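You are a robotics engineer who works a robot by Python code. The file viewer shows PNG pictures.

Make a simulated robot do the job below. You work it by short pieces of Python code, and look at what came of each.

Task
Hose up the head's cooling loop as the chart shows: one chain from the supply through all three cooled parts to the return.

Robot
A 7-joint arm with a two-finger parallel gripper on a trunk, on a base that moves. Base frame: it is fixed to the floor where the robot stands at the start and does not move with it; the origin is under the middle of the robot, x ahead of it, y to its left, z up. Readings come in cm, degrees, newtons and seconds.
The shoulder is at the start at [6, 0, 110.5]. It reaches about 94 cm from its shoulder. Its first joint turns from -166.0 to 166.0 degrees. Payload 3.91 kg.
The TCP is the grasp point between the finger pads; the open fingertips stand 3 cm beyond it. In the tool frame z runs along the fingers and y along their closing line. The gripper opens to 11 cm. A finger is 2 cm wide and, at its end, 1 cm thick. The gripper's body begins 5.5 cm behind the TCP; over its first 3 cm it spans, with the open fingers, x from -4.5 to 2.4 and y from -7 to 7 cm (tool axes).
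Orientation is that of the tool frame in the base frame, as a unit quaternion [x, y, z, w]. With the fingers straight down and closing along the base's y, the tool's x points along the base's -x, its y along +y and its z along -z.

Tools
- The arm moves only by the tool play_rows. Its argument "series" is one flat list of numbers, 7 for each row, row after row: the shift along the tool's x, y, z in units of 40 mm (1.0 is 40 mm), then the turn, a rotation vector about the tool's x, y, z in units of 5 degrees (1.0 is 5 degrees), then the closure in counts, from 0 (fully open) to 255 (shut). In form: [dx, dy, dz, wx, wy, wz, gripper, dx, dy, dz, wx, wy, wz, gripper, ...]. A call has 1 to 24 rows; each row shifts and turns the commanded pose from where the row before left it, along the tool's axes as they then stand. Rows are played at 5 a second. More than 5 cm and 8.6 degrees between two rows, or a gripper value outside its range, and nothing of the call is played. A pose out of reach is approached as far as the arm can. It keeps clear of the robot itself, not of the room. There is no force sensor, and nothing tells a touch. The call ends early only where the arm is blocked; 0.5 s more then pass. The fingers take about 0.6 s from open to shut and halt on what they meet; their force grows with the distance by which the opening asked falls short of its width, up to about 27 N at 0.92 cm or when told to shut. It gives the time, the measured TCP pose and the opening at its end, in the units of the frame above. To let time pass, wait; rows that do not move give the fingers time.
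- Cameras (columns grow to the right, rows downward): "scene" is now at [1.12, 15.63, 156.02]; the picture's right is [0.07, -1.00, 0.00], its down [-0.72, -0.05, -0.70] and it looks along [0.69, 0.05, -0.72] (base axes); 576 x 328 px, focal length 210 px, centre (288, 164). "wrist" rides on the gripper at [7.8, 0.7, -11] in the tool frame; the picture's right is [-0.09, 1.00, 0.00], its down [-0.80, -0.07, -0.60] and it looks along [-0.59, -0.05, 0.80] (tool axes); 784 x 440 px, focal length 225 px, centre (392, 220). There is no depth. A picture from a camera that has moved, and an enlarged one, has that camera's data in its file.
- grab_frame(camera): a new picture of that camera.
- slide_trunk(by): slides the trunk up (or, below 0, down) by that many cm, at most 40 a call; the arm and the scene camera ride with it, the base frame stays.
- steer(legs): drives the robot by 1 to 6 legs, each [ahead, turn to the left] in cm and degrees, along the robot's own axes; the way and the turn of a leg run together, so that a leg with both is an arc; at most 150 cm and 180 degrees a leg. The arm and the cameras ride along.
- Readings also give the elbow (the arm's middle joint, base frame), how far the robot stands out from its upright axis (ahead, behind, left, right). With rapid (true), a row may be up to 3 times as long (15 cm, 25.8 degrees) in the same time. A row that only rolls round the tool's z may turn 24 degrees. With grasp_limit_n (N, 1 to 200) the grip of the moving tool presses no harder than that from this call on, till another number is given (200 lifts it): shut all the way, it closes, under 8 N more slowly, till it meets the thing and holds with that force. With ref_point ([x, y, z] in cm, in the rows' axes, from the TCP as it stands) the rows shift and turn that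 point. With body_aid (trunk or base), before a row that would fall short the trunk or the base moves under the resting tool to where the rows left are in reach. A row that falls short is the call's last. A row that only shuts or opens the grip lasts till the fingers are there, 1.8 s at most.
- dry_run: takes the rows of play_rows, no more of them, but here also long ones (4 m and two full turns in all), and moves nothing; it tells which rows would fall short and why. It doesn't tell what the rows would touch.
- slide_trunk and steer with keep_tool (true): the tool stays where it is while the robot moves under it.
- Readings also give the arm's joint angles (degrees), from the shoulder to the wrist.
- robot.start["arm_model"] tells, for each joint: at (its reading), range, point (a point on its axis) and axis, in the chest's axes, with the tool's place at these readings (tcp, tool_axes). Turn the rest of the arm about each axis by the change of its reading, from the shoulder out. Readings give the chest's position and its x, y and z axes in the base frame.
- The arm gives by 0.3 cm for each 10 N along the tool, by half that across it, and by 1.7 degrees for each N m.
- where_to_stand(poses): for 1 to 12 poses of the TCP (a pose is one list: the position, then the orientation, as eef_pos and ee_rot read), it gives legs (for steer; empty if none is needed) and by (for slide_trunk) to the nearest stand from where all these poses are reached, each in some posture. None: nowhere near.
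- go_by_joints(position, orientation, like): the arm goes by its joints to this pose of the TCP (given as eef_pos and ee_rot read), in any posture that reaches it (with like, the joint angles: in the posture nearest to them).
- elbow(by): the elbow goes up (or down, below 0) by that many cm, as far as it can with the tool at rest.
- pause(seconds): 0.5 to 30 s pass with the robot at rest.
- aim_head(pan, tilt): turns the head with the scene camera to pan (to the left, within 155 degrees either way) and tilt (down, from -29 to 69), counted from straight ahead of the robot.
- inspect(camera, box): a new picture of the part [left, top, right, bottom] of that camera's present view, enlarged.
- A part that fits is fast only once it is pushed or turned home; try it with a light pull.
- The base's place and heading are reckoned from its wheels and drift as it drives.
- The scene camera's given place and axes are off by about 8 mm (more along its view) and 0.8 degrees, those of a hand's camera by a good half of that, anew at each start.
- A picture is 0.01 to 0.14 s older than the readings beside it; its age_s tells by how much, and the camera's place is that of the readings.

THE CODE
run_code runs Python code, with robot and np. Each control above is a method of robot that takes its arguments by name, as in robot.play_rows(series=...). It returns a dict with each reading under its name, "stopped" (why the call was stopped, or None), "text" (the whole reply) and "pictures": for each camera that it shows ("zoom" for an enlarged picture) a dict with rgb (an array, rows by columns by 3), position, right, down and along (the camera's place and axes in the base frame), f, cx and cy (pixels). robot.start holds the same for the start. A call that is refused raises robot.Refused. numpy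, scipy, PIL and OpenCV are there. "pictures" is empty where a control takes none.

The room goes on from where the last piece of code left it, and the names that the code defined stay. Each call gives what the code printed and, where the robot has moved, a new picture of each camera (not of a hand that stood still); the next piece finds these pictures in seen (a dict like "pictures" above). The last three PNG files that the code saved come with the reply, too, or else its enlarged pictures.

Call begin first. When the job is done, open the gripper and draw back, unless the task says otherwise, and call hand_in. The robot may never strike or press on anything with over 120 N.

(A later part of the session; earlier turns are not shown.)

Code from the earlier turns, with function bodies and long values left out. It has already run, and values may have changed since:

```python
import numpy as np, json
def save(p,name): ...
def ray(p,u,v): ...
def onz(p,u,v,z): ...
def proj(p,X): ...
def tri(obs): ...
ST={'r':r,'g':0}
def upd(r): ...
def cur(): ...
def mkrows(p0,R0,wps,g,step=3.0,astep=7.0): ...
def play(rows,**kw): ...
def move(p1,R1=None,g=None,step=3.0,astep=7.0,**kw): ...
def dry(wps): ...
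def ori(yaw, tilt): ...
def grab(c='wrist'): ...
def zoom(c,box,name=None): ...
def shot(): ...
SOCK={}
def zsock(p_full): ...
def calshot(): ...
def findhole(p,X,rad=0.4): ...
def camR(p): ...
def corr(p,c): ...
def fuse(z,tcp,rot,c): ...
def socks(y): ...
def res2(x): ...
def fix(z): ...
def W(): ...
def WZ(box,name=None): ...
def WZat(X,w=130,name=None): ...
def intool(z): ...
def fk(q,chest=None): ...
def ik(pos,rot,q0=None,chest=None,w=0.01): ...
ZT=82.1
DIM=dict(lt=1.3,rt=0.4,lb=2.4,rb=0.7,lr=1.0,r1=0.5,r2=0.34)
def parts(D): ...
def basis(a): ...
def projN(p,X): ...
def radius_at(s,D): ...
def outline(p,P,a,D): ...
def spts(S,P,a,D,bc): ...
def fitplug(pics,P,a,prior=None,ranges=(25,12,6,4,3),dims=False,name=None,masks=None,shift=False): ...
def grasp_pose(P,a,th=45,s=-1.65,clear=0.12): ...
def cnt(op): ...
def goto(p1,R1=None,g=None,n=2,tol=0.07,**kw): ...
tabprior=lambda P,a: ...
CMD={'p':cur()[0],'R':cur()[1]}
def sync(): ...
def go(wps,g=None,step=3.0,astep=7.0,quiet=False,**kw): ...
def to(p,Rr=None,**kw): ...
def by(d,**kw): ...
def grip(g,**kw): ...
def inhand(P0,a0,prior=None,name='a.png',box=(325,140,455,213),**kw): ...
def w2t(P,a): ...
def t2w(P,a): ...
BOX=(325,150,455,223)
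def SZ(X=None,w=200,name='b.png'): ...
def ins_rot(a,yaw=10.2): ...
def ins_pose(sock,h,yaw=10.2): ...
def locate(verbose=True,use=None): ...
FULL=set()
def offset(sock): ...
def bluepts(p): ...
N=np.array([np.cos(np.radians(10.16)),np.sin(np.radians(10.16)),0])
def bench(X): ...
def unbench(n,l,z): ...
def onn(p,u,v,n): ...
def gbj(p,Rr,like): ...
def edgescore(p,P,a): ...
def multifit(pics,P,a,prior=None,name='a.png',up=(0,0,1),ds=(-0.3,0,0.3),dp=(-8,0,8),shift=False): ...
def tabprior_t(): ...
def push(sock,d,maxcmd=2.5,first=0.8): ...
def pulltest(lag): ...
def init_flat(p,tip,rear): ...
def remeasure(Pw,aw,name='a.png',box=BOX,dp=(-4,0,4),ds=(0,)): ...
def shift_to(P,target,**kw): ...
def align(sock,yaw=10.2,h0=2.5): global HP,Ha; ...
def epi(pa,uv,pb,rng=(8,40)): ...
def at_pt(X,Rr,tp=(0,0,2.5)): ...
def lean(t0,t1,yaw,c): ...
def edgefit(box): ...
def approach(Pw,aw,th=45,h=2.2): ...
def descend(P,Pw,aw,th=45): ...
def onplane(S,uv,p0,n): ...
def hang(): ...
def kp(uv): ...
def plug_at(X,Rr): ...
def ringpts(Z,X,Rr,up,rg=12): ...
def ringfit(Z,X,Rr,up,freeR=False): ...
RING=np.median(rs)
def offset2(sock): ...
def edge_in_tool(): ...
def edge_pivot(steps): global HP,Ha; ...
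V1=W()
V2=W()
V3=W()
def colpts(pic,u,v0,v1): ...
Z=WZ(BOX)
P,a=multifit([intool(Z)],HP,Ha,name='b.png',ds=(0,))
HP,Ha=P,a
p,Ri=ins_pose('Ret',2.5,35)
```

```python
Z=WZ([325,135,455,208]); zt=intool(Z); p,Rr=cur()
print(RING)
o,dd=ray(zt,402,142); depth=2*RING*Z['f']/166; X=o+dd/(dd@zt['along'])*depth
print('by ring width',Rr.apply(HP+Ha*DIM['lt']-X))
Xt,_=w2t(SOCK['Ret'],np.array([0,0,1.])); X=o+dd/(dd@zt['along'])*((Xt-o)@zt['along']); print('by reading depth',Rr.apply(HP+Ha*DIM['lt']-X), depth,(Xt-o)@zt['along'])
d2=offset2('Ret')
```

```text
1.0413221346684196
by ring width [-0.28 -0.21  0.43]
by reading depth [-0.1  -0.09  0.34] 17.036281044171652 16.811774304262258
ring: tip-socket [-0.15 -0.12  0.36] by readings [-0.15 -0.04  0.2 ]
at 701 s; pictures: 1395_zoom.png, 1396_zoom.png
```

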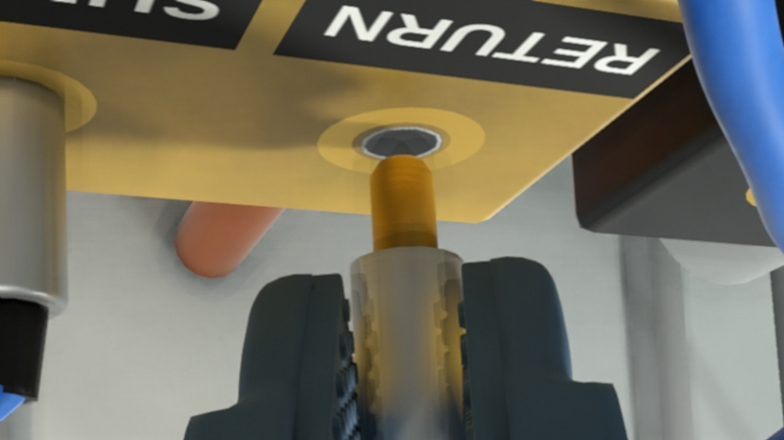

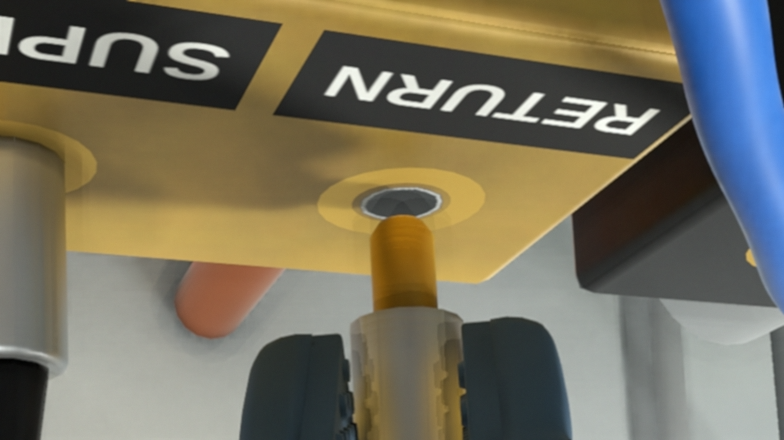

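```python
by([0.11,0.09,0],quiet=True); d=offset2('Ret')
if np.hypot(d[0],d[1])<0.15:
    d[2]=0.3; d,lag=push('Ret',d)
```

```text
ring: tip-socket [-0.07  0.03  0.33] by readings [-0.05  0.11  0.2 ]
cmd -0.50 depth [-0.04 -0.01 -0.27] lag 0.23 open 1.26
cmd -0.78 depth [-0.02 -0.06 -0.59] lag 0.19 open 1.26
cmd -1.06 depth [-0.22 -0.   -0.66] lag 0.40 open 1.26
cmd -1.34 depth [-0.12  0.   -0.88] lag 0.46 open 1.26
cmd -1.62 depth [-0.03 -0.02 -0.81] lag 0.81 open 1.26
cmd -1.90 depth [ 0.07 -0.02 -1.35] lag 0.55 open 1.26
at 707 s; pictures: scene, wrist, a.png
```

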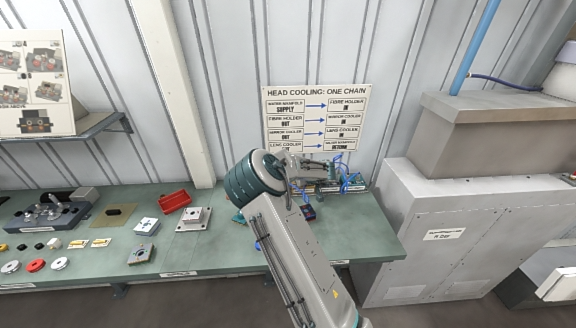

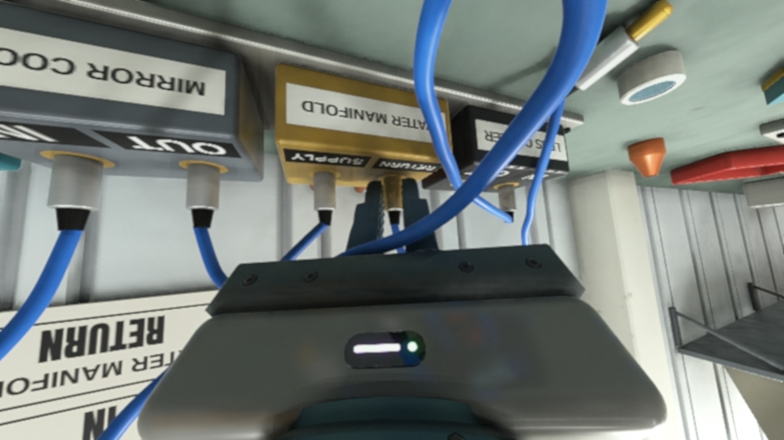

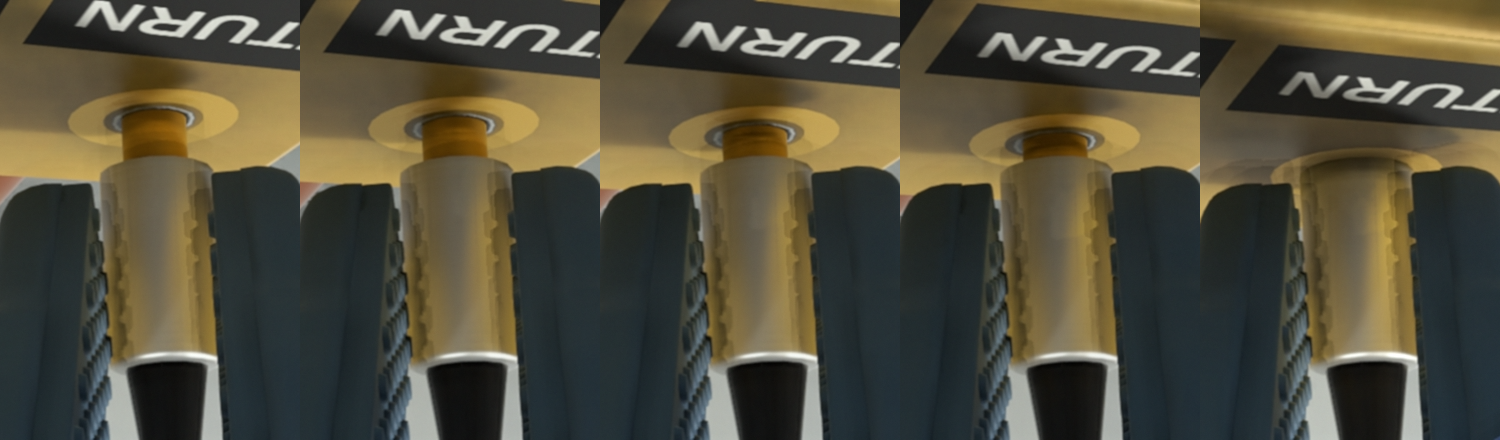

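```python
pulltest(lag)
print(cur()[0])
```

```text
at [83.69 25.07 89.96] err [ 0.16  0.28 -0.3 ] aerr [-0.04  0.29 -0.28] open 1.26 q [142.5, -54.1, 120.2, 103.9, 112.6, 54.3, -104.2]
[83.68 25.06 89.96]
at 709 s; pictures: scene, wrist, a.png
```

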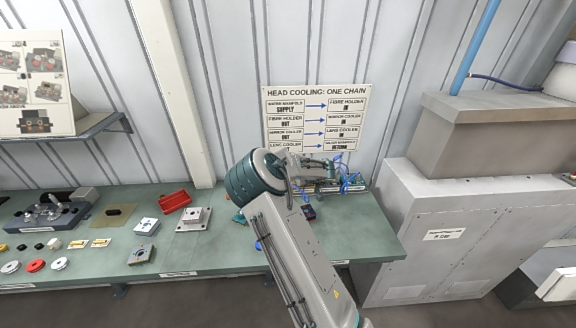

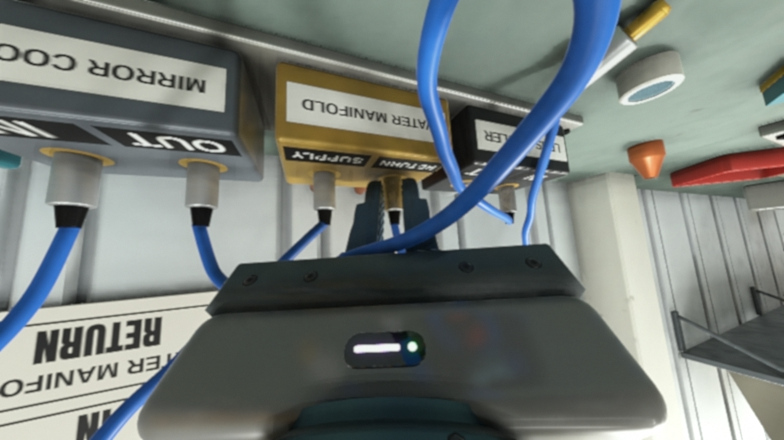

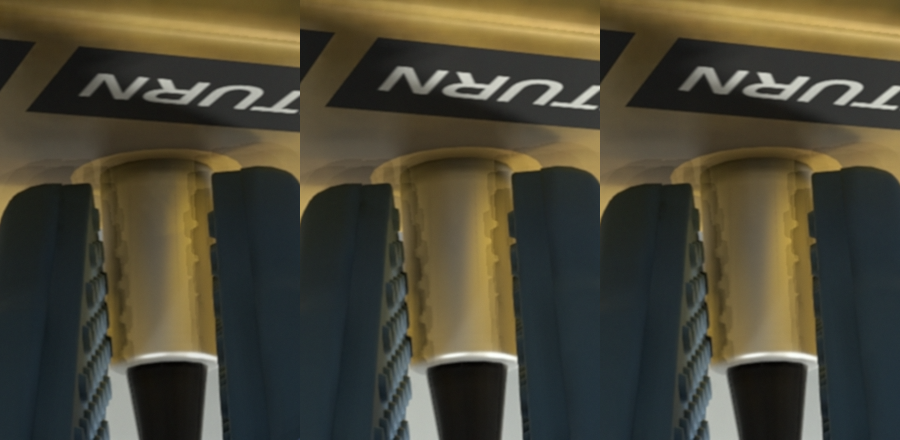

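```python
grip(cnt(2.3)); FULL.add('Ret')
h=np.array([np.cos(np.radians(35)),np.sin(np.radians(35)),0])
by(-h*1.5+[0,0,2.0],step=0.5)
by(-h*0.5+[0,0,9],step=1.0); save(W(),'a.png')
go([(unbench(-14,29,104),ori(15,20))],step=1.2,astep=4)
```

```text
opening 2.32
at [82.38 24.14 92.07] err [0.08 0.21 0.11] aerr [ 0.05  0.05 -0.03] open 2.31 q [141.7, -50.9, 118.9, 106.3, 110.4, 54.6, -104.7]
at [ 81.94  23.77 101.1 ] err [0.05 0.13 0.14] aerr [ 0.09  0.07 -0.13] open 2.31 q [137.8, -42.7, 112.2, 103.4, 96.7, 54.7, -93.2]
at [ 71.32  25.99 104.2 ] err [-0.09  0.24  0.2 ] aerr [ 0.1  -0.09 -0.27] open 2.31 q [115.8, -45.7, 91.2, 103.3, 60.4, 64.6, -42.7]
at 716 s; pictures: scene, wrist, a.png
```

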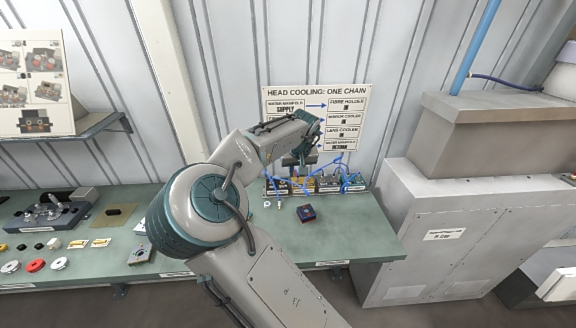

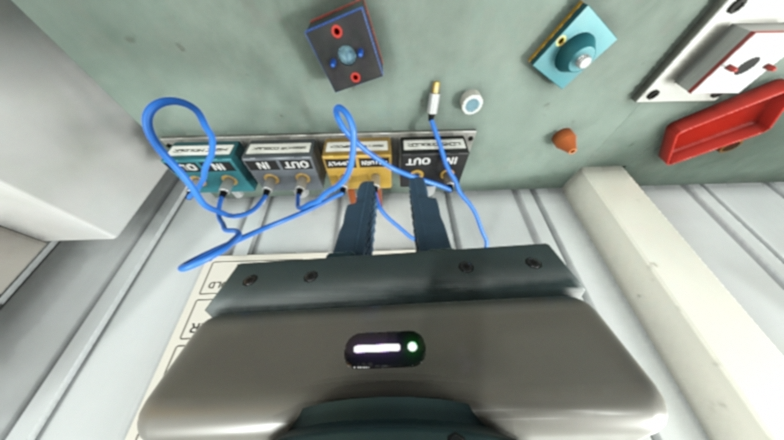

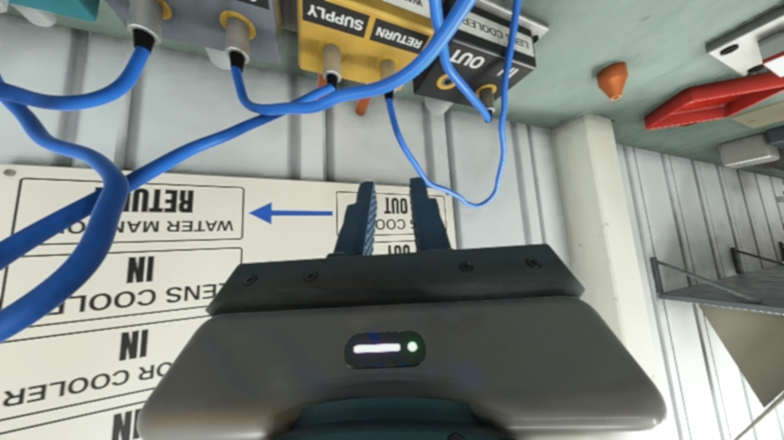

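```python
ZA=WZ([385,60,515,133],'a.png')
```

```text
at 716 s; pictures: a.png
```

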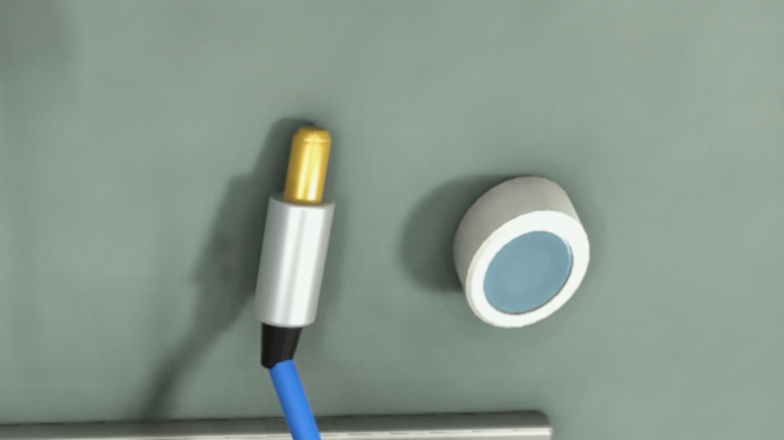

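```python
Pw,aw,ln=init_flat(ZA,(313,130),(278,365)); print(Pw,aw,ln,bench(Pw))
capc=onz(ZA,513,238,ZT); print('cap',bench(capc), bench(onz(ZA,454,250,ZT)))
to(unbench(-11,35.5,96),ori(12,0),step=1.2,astep=4)
ZB=WZat(Pw,130,'b.png')
```

```text
[74.09 32.78 82.82] [-0.98 -0.18  0.  ] 5.196917885512658 [-10.12  35.44  82.82]
cap [-8.94 40.47 82.1 ] [-8.7 39.2 82.1]
at [73.26 32.93 96.12] err [0.05 0.25 0.12] aerr [ 0.1   0.13 -0.07] open 2.31 q [127.1, -58.3, 104.0, 84.0, 56.6, 81.6, -25.6]
at 718 s; pictures: scene, wrist, b.png
```

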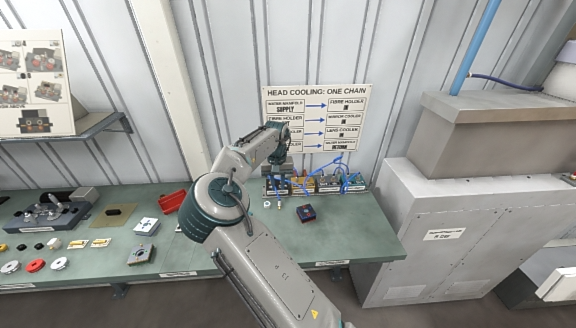

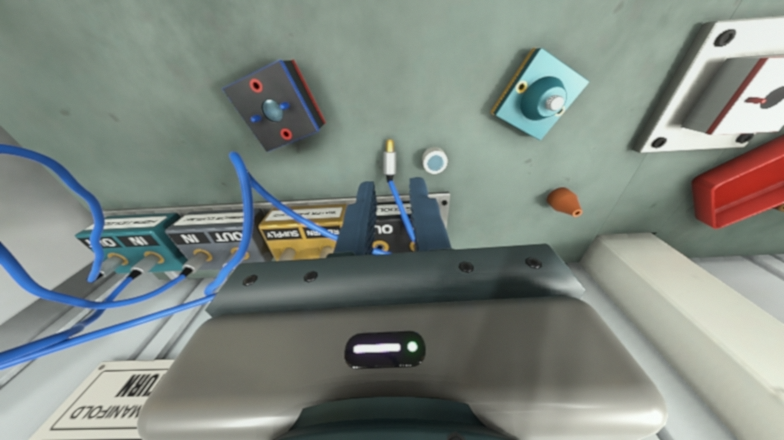

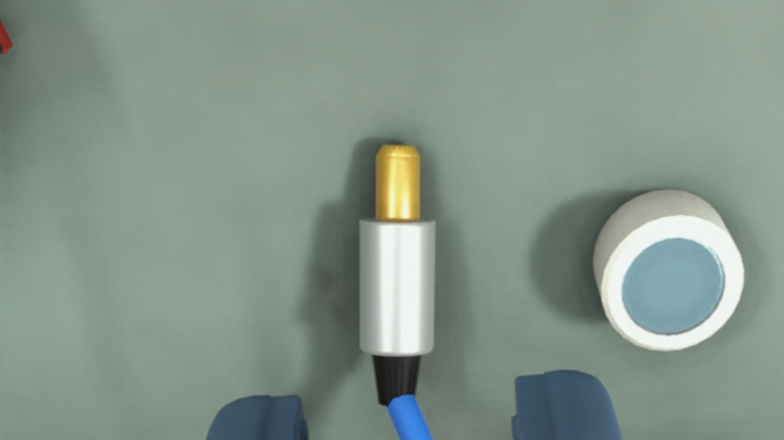

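```python
a1=aw*np.cos(np.radians(15))-np.array([0,0,np.sin(np.radians(15))])
P1,a1=multifit([ZB,ZA],Pw+[0,0,0.1],a1,name='a.png',ds=(-.2,0,.2),dp=(-8,0,8),shift=True); print(P1,a1,bench(P1),np.degrees(np.arcsin(-a1[2])),np.degrees(np.arctan2(-a1[1],-a1[0])))
P2,a2=multifit([ZB],P1,a1,name='b.png',ds=(0,),dp=(-8,0,8)); print(P2,a2,np.degrees(np.arcsin(-a2[2])))
```

```text
scores [np.float64(1.66), np.float64(1.66), np.float64(1.65), np.float64(1.65), np.float64(1.65), np.float64(1.65), np.float64(1.65), np.float64(1.65), np.float64(1.58)]
[74.   32.77 82.84] [-0.97 -0.11 -0.23] [-10.2   35.45  82.84] 13.341656586383621 6.292176380557275
scores [np.float64(1.79), np.float64(1.77), np.float64(1.77)]
[73.97 32.79 82.91] [-0.97 -0.1  -0.2 ] 11.777737786521419
at 718 s; pictures: a.png, b.png
```

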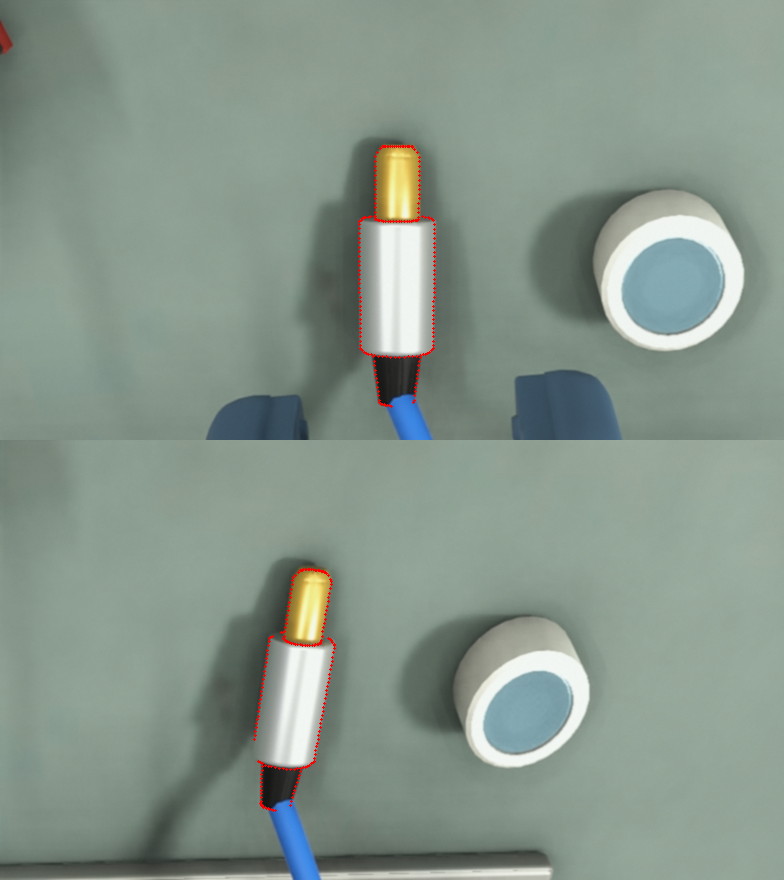

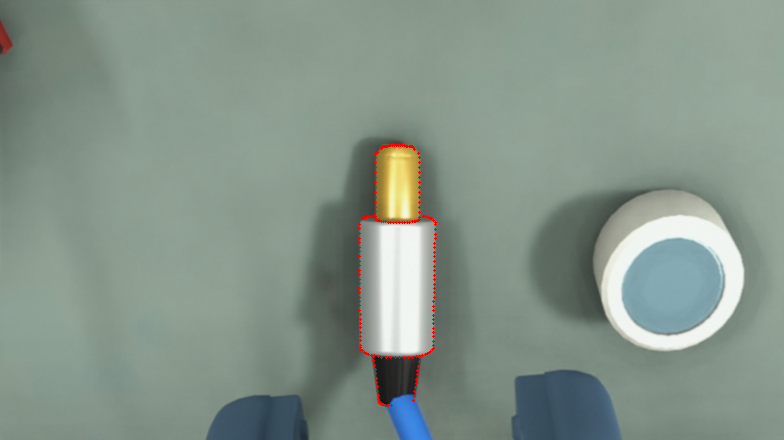

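```python
q=ST['r']['joint angles']; p_,R_,pts=fk(q); print(p_); 
for x in pts: print(bench(x), np.linalg.norm(x-p_))
# wall position from chart corners / wall-bench seam
Wc=W(); 
for uv in [(480,251),(520,246),(560,241)]: print(bench(onz(Wc,*uv,ZT)))
print([bench(onz(V3,*uv,ZT)) for uv in [(490,178),(520,175)]])
```

```text
[73.34 32.8  96.09]
[-66.42  22.58  84.6 ] 58.219313737351136
[-66.42  22.58 100.6 ] 57.24864251810837
[-60.66  30.39 106.58] 51.16989153328765
[-43.98  46.8  119.77] 42.23982760810525
[-32.29  45.08 120.16] 33.60390455103092
[-10.77  35.57 116.59] 20.50001377761223
[-10.79  35.58 109.59] 13.500020004732551
[ 6.42 48.36 82.1 ]
[ 5.73 54.26 82.1 ]
[ 5.07 59.96 82.1 ]
[array([10.35, 49.35, 82.1 ]), array([10.17, 55.57, 82.1 ])]
at 718 s; pictures: none, as the robot has not moved
```

```python
X,res=tri([(V1,411,214.5),(V2,413,227.5),(V3,459,231.5)]); print('chart corner',bench(X),res)
for u,v in [(392,181),(396,192),(400,203),(404,215),(408,226),(413,238)]:
    print((u,v),[bench(x) for x in epi(Wc,(u,v),grab('scene'),rng=(12,32))][:4])
zoom('scene',[245,160,325,206],'a.png')
```

```text
chart corner [ 9.57 39.72 95.1 ] [0.39, 0.73, 0.41]
(392, 181) []
(396, 192) [array([-4.68, 35.89, 82.01])]
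(400, 203) [array([-2.62, 36.34, 81.41])]
(404, 215) [array([-2.17, 36.77, 83.64])]
(408, 226) [array([-0.35, 37.25, 83.63])]
(413, 238) [array([-9.47, 36.95, 96.62])]
at 718 s; pictures: a.png
```

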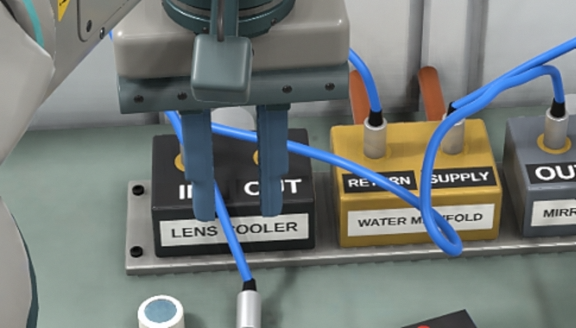

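```python
def slant_pose(Pw,aw,t,s0=-1.85,clear=0.12):
    yaw=np.degrees(np.arctan2(-aw[1],-aw[0])); Rg=ori(yaw,-t)
    ah=np.array([aw[0],aw[1],0]); ah/=np.linalg.norm(ah)
    dz=ZT+clear-Pw[2]; k=(s0-dz*aw[2])/(ah@aw); c=Pw+ah*k+[0,0,dz]
    return c-Rg.apply([-1,0,3]),Rg
Pw,aw=P1,a1
pg,Rg=slant_pose(Pw,aw,19); print(bench(pg),Rg.inv().apply(Pw-pg),Rg.inv().apply(aw),[bench(pg+Rg.apply(x)) for x in [(-4.5,3,-5.5),(-4.5,3,-8.5),(0,0,-20.5)]])
print(dry([(pg+[0,0,6]-N*2,Rg),(pg,Rg)]))
err=cur()[0]-CMD['p']
go([(pg+[0,0,8]-N*2.5-err,Rg),(pg+[0,0,3.5]-N*1.5-err,Rg)],step=0.8,astep=3)
def rem2(Pw,aw,name='a.png',box=(325,150,455,223),ds=(0,),dp=(-8,0,8)):
    Pt,at=w2t(Pw,aw); Z=WZ(list(box)); P,a=multifit([intool(Z)],Pt,at,name=name,ds=ds,dp=dp); Pw,aw=t2w(P,a)
    print('tool',P,a,'theta %.1f'%np.degrees(np.arctan2(a[0],a[2])),'world',bench(Pw),aw); return P,a,Pw,aw
P,a,Pw2,aw2=rem2(Pw,aw,ds=(-.2,0,.2))
```

```text
[-8.13 35.31 85.38] [1.14 0.   3.08] [ 0.84 -0.    0.53] [array([-1.9 , 37.9 , 89.12]), array([-0.92, 37.83, 91.95]), array([ -1.47,  34.86, 104.77])]
every row is in reach
at [74.45 32.76 88.88] err [-0.1   0.28  0.12] aerr [ 0.26 -0.19  0.06] open 2.31 q [140.2, -68.6, 112.5, 67.1, 56.4, 97.4, -15.7]
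scores [np.float64(1.84), np.float64(1.84), np.float64(1.84), np.float64(1.83), np.float64(1.82), np.float64(1.82), np.float64(1.73), np.float64(1.72), np.float64(1.57)]
tool [-1.41 -0.02  5.94] [0.84 0.   0.54] theta 57.0 world [-10.34  35.4   82.8 ] [-0.96 -0.1  -0.24]
at 721 s; pictures: scene, wrist, a.png
```

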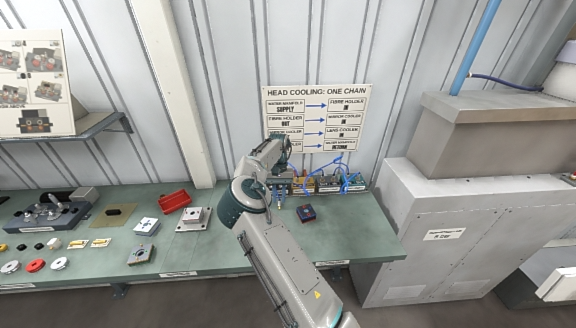

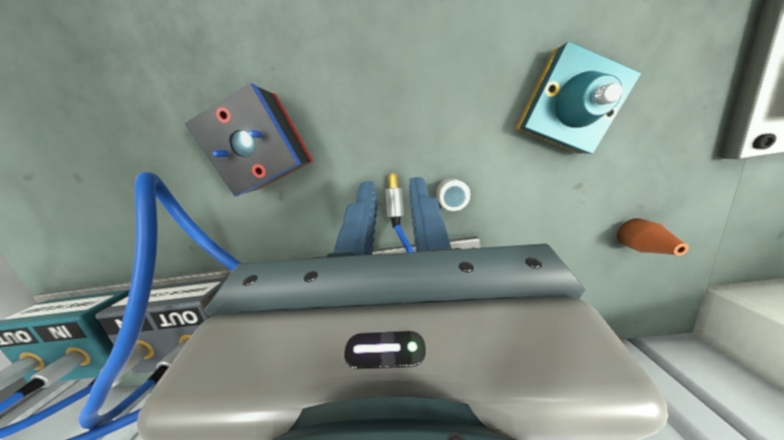

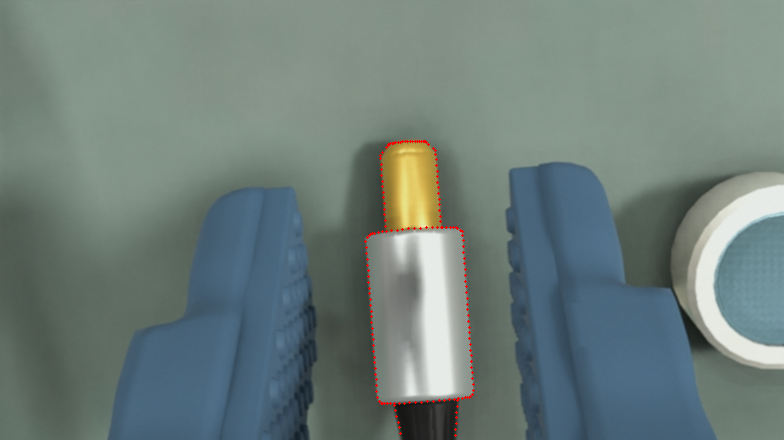

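```python
Pw,aw=Pw2,aw2
pg,Rg=slant_pose(Pw,aw,19); err=cur()[0]-CMD['p']
to(pg+[0,0,1.0]-N*0.9-err,step=0.4)
P,a,Pw2,aw2=rem2(Pw,aw,box=BOX,ds=(-.2,0,.2))
```

```text
at [75.18 32.83 86.28] err [0.01 0.34 0.02] aerr [ 0.26 -0.19  0.06] open 2.31 q [141.3, -71.0, 113.6, 65.9, 57.7, 95.9, -15.5]
scores [np.float64(1.8), np.float64(1.8), np.float64(1.8), np.float64(1.79), np.float64(1.78), np.float64(1.78), np.float64(1.78), np.float64(1.78), np.float64(1.77)]
tool [0.07 0.08 3.67] [0.84 0.   0.54] theta 57.2 world [-10.27  35.48  82.82] [-0.96 -0.1  -0.24]
at 723 s; pictures: scene, wrist, a.png
```

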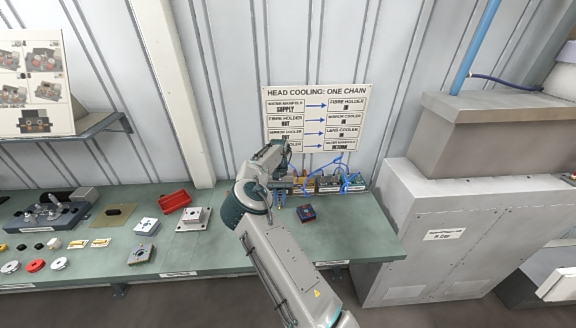

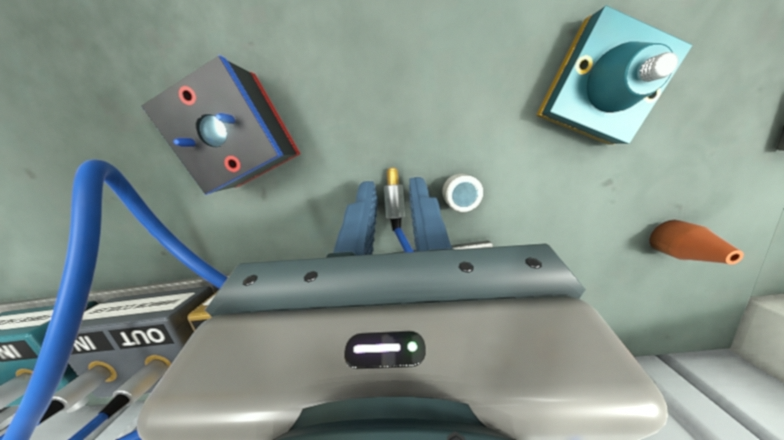

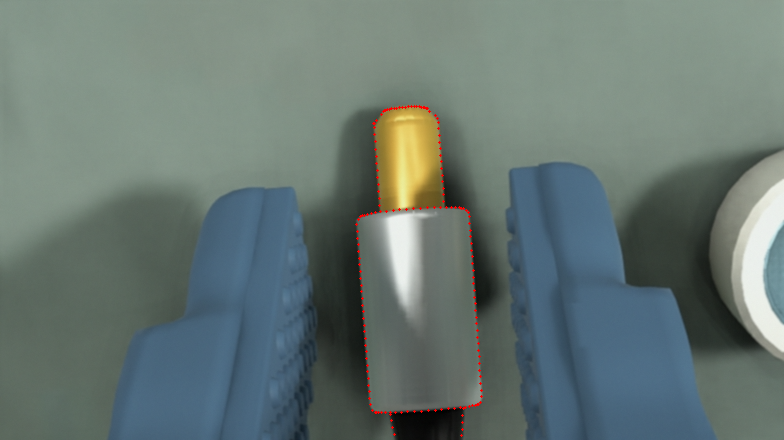

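```python
Pw,aw=Pw2,aw2
pg,Rg=slant_pose(Pw,aw,19,s0=-1.95,clear=0.18); tgt=Rg.inv().apply(Pw-pg); print(tgt)
p,Rr=cur(); by(Rr.apply(P-tgt),step=0.3)
P,a,Pw2,aw2=rem2(Pw,aw,box=BOX,ds=(-.2,0,.2)); print('corner s',(np.array([1,0,3])-P)@a)
```

```text
[ 1.21 -0.    3.19]
at [76.02 32.95 85.54] err [-0.05  0.28  0.11] aerr [ 0.26 -0.19  0.06] open 2.31 q [142.8, -72.3, 114.2, 63.1, 58.3, 96.1, -14.4]
scores [np.float64(1.83), np.float64(1.82), np.float64(1.82), np.float64(1.82), np.float64(1.82), np.float64(1.82), np.float64(1.82), np.float64(1.82), np.float64(1.81)]
tool [1.1  0.03 3.22] [0.84 0.   0.55] theta 56.9 world [-10.26  35.45  82.84] [-0.96 -0.1  -0.25]
corner s -0.20913555068030779
at 724 s; pictures: scene, wrist, a.png
```

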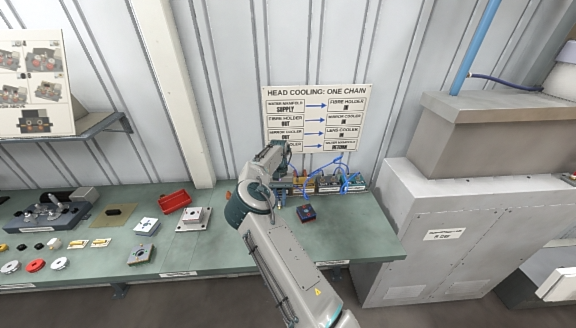

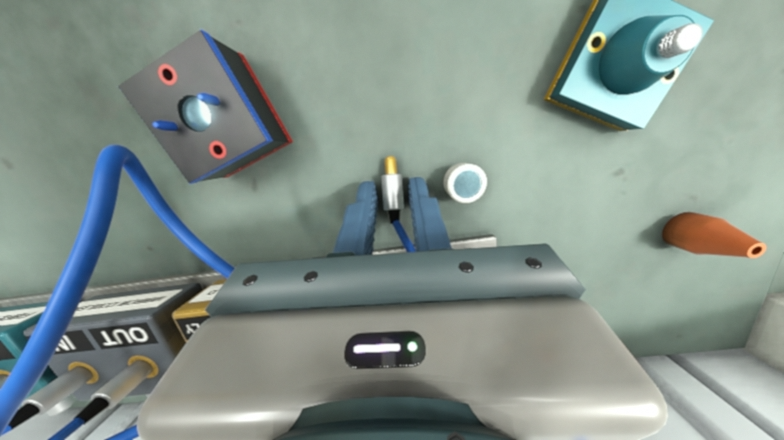

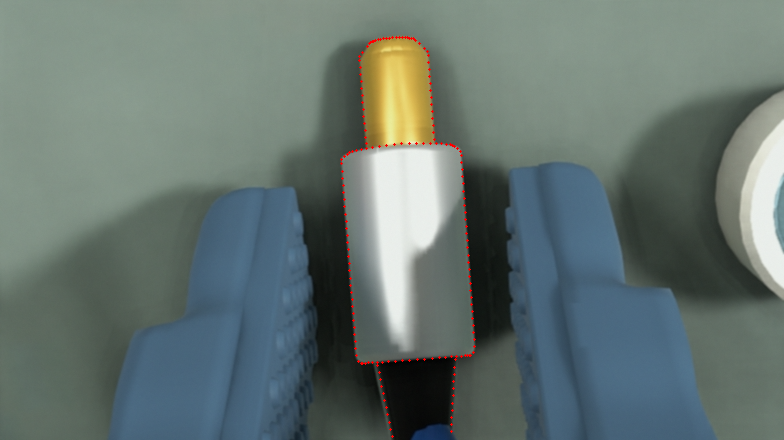

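```python
grip(cnt(1.7)); grip(255,grasp_limit_n=10); grip(255,grasp_limit_n=200)
by(-N*1.2+[0,0,3.0],step=0.5)
Z=WZ(BOX); HP,Ha=multifit([intool(Z)],P,a,name='a.png'); print(HP,Ha,np.degrees(np.arctan2(Ha[0],Ha[2])),'corner s',(np.array([1,0,3])-HP)@Ha)
```

```text
opening 1.76
opening 1.32
opening 1.24
at [74.94 32.83 88.58] err [0.05 0.37 0.15] aerr [ 0.35 -0.08 -0.07] open 1.24 q [140.9, -69.3, 112.7, 66.0, 56.7, 97.6, -15.3]
scores [np.float64(1.64), np.float64(1.63), np.float64(1.62), np.float64(1.61), np.float64(1.61), np.float64(1.47), np.float64(1.46), np.float64(1.22), np.float64(1.16)]
[1.11 0.02 3.26] [0.84 0.   0.54] 57.15838831236896 corner s -0.22993203702094697
at 728 s; pictures: scene, wrist, a.png
```

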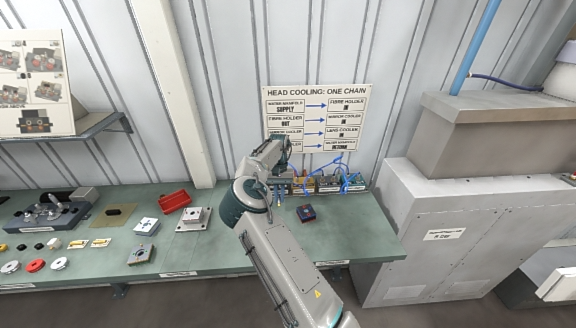

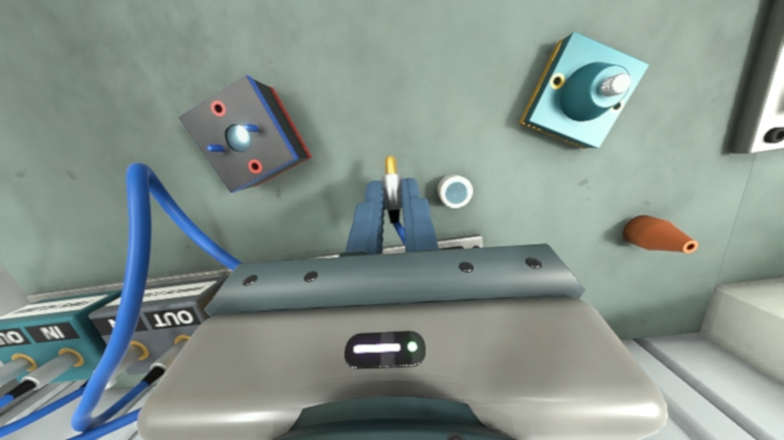

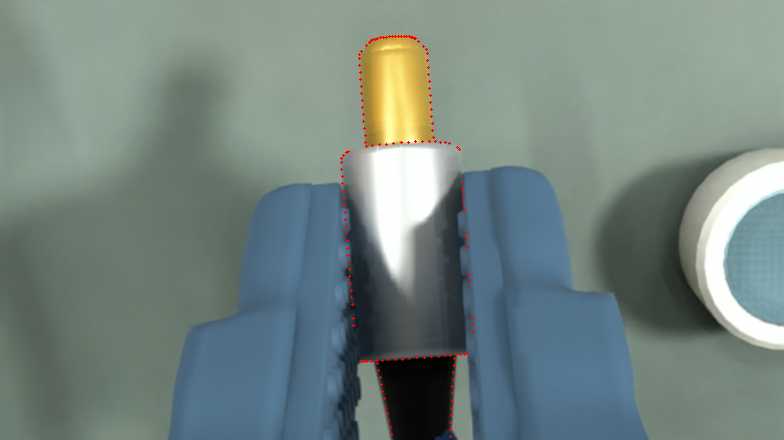

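```python
p,Ri=ins_pose('Lout',7,10.2); print(bench(p))
wps=[(unbench(-12,35.5,99),ori(8,-10)),(unbench(-13,35.5,104),ori(10,25)),(unbench(-9,35,103),Ri)]
print(dry(wps+[(p,Ri),(p-[0,0,9],Ri)]))
go(wps[:2],step=1.0,astep=4); save(W(),'a.png')
go(wps[2:],step=1.0,astep=4)
```

```text
[-2.14 33.47 98.05]
every row is in reach
at [ 71.3   32.62 104.04] err [0.06 0.29 0.04] aerr [ 0.3  -0.14 -0.18] open 1.24 q [108.4, -48.7, 90.8, 102.5, 62.4, 59.0, -30.8]
at [ 75.31  32.79 103.01] err [0.04 0.25 0.01] aerr [ 0.16 -0.17  0.02] open 1.24 q [104.1, -48.1, 96.6, 117.6, 116.1, 29.1, -77.5]
at 735 s; pictures: scene, wrist, a.png
```

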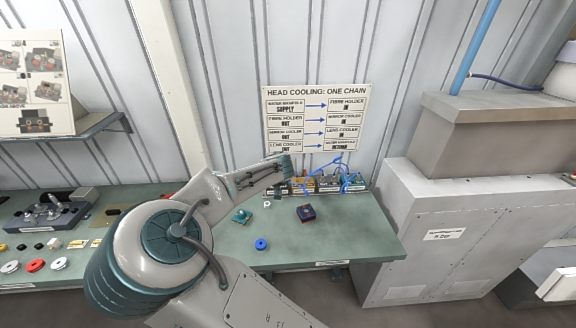

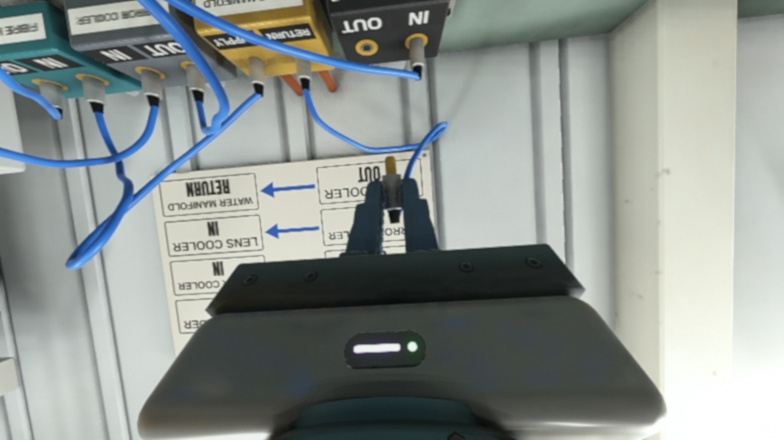

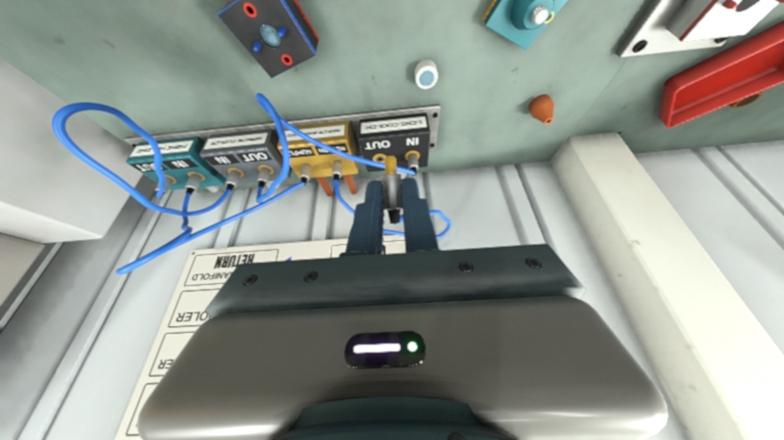

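```python
to(p+[0,0,1],Ri,step=0.8); save(W(),'a.png')
p,Ri=ins_pose('Lout',3,10.2); to(p,Ri,step=0.6)
```

```text
at [82.23 32.47 99.24] err [-0.06  0.23  0.19] aerr [0.24 0.1  0.07] open 1.24 q [117.5, -55.9, 104.1, 107.4, 120.8, 32.4, -77.2]
at [82.21 32.59 94.1 ] err [-0.08  0.35  0.05] aerr [ 0.14 -0.01  0.01] open 1.24 q [118.4, -62.9, 105.7, 108.7, 131.3, 35.4, -81.9]
at 740 s; pictures: scene, wrist, a.png
```

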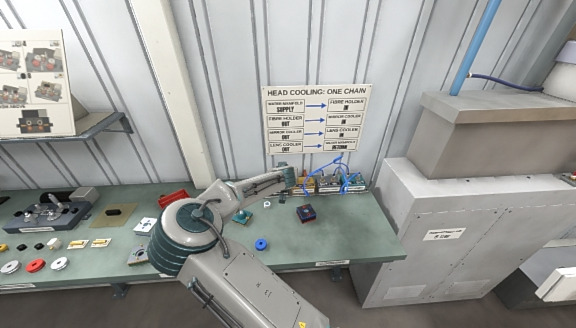

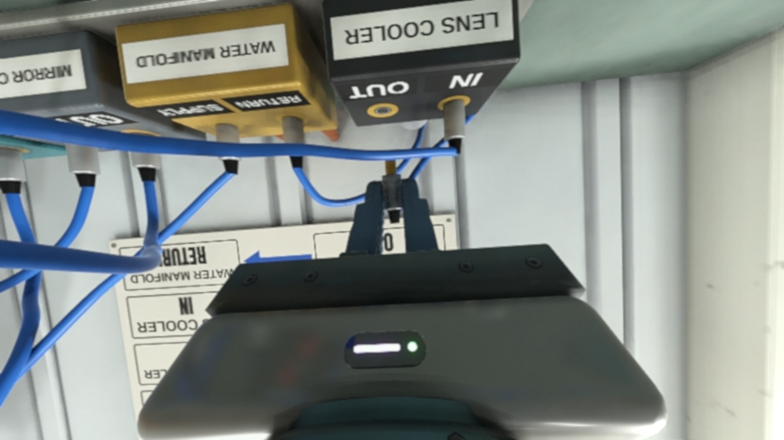

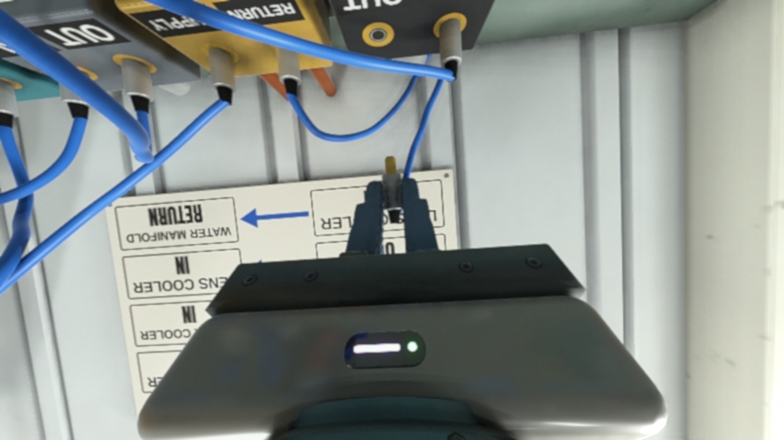

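```python
err=cur()[0]-CMD['p']
p,Ri=ins_pose('Lout',1.2,10.2); to(p-err,Ri,step=0.4)
d=offset2('Lout'); offset('Lout'); WZ([325,125,455,198],'b.png')
```

```text
at [82.45 32.13 92.33] err [0.08 0.24 0.12] aerr [ 0.15 -0.07  0.02] open 1.24 q [118.9, -65.7, 106.0, 109.2, 134.8, 37.2, -83.2]
ring: tip-socket [ 0.2  -0.12  1.25] by readings [ 0.16 -0.1   1.28]
holes [] dx [0. 0. 0. 0. 0. 0.] res None
tip-socket [ 0.16 -0.1   1.28] axis [0.07 0.15]
at 741 s; pictures: scene, wrist, b.png
```

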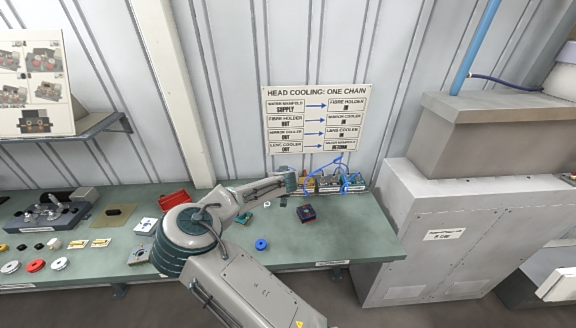

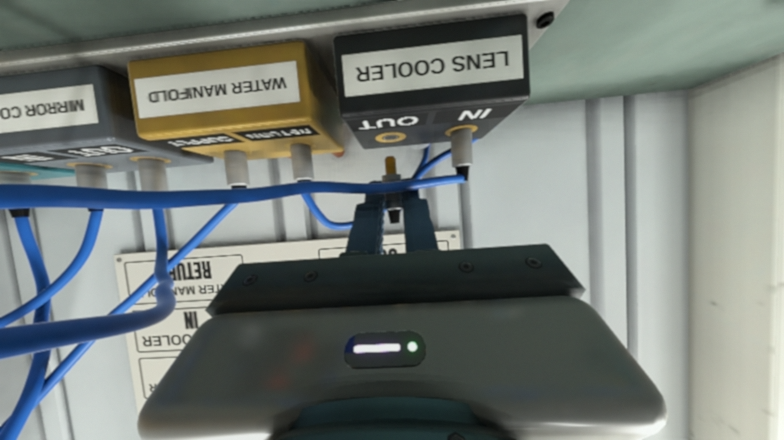

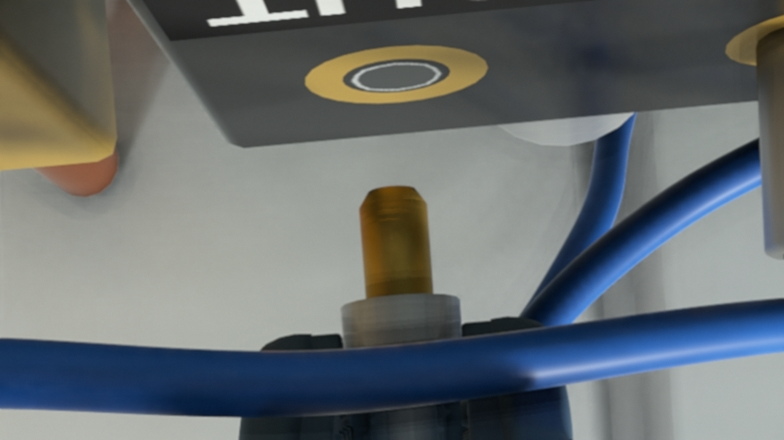

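```python
by([-0.2,0.11,-0.9],step=0.3)
d=offset2('Lout'); WZ([325,125,455,198],'b.png')
```

```text
at [82.21 32.17 91.44] err [0.04 0.17 0.13] aerr [ 0.14 -0.01  0.01] open 1.24 q [118.5, -67.0, 106.1, 109.7, 136.5, 37.7, -83.5]
ring: tip-socket [-0.11  0.05  0.38] by readings [-0.08 -0.06  0.39]
at 742 s; pictures: scene, wrist, b.png
```

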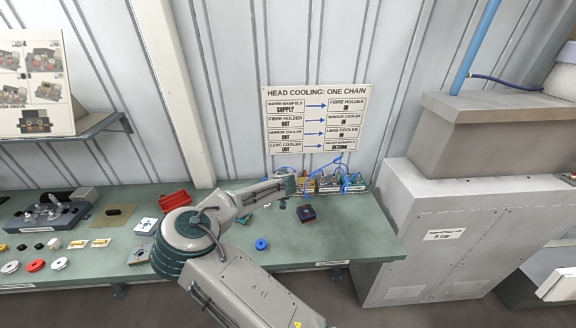

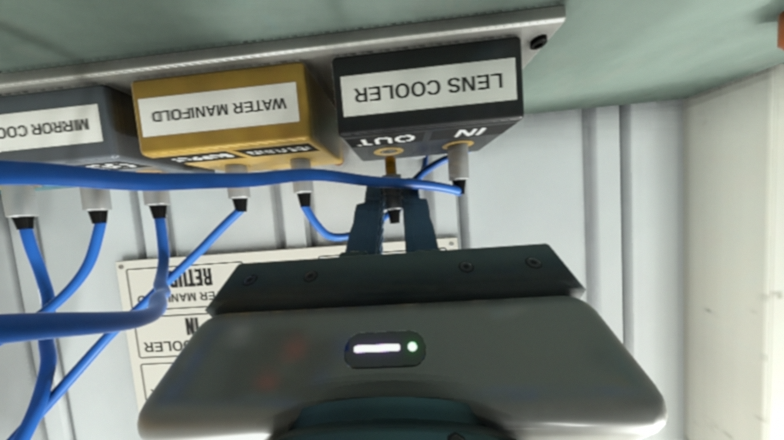

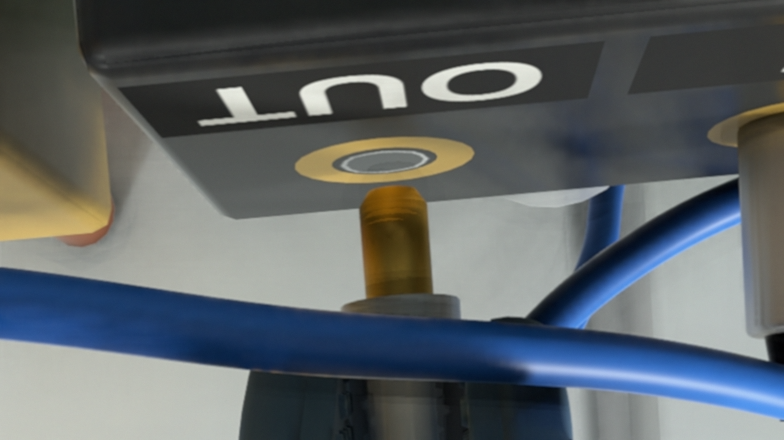

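```python
by([0.09,-0.04,0],quiet=True); d=offset2('Lout')
if np.hypot(d[0],d[1])<0.12: d,lag=push('Lout',d)
```

```text
ring: tip-socket [-0.01 -0.04  0.38] by readings [-0.09 -0.    0.31]
cmd -0.42 depth [-0.01  0.04 -0.11] lag 0.30 open 1.24
cmd -0.70 depth [-0.06  0.06 -0.5 ] lag 0.20 open 1.24
cmd -0.98 depth [-0.08 -0.04 -0.71] lag 0.27 open 1.24
cmd -1.26 depth [ 0.1   0.1  -0.79] lag 0.47 open 1.24
cmd -1.54 depth [-0.06  0.07 -0.94] lag 0.60 open 1.24
cmd -1.82 depth [-0.02  0.02 -1.2 ] lag 0.62 open 1.24
at 748 s; pictures: scene, wrist, a.png
```

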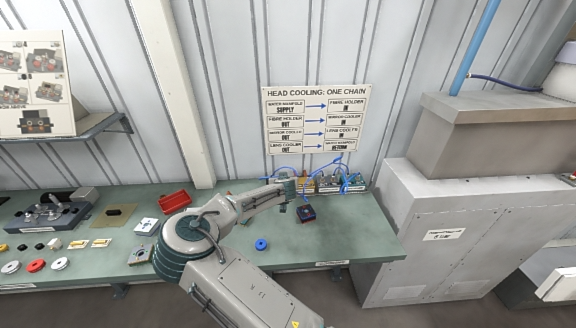

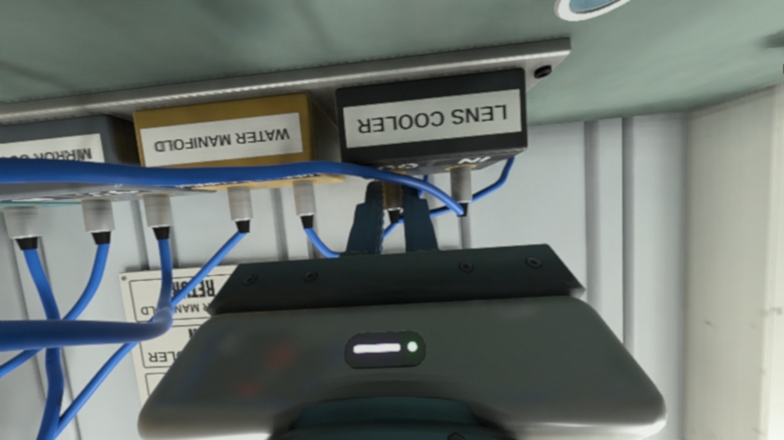

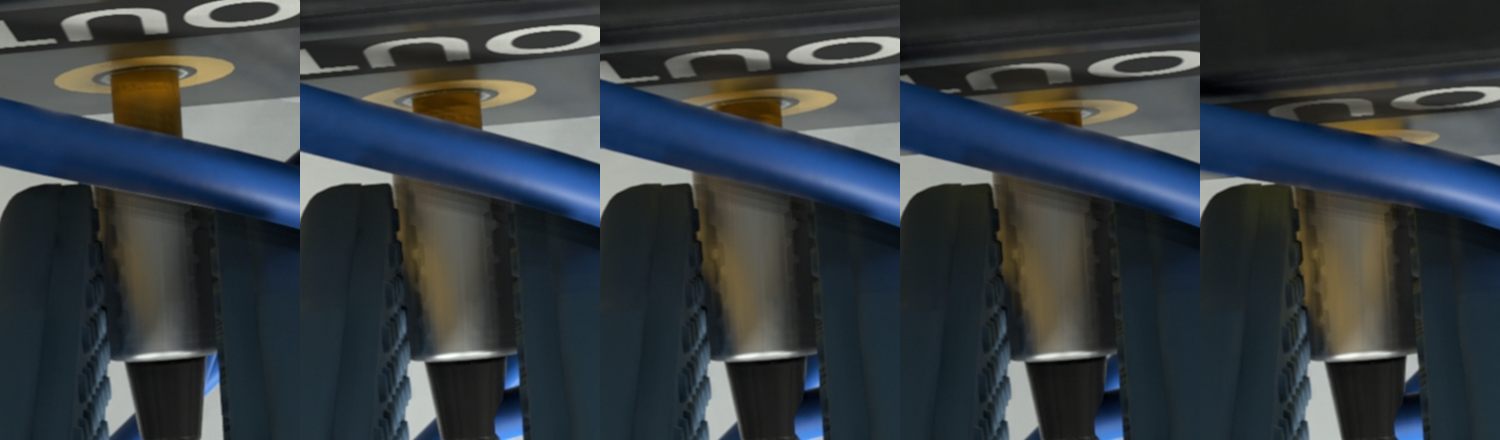

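```python
z0=cur()[0][2]; by([0,0,-0.15],quiet=True); z1=cur()[0][2]; print(z0,z1)
pulltest(lag+0.15); print(cur()[0], CMD['p'])
```

```text
89.82 89.76
at [82.24 32.33 89.8 ] err [-0.02  0.37 -0.22] aerr [ 0.04  0.59 -0.13] open 1.24 q [119.1, -68.6, 107.2, 109.4, 138.2, 38.0, -84.1]
[82.27 32.36 89.77] [82.26 31.96 89.72]
at 751 s; pictures: scene, wrist, a.png
```

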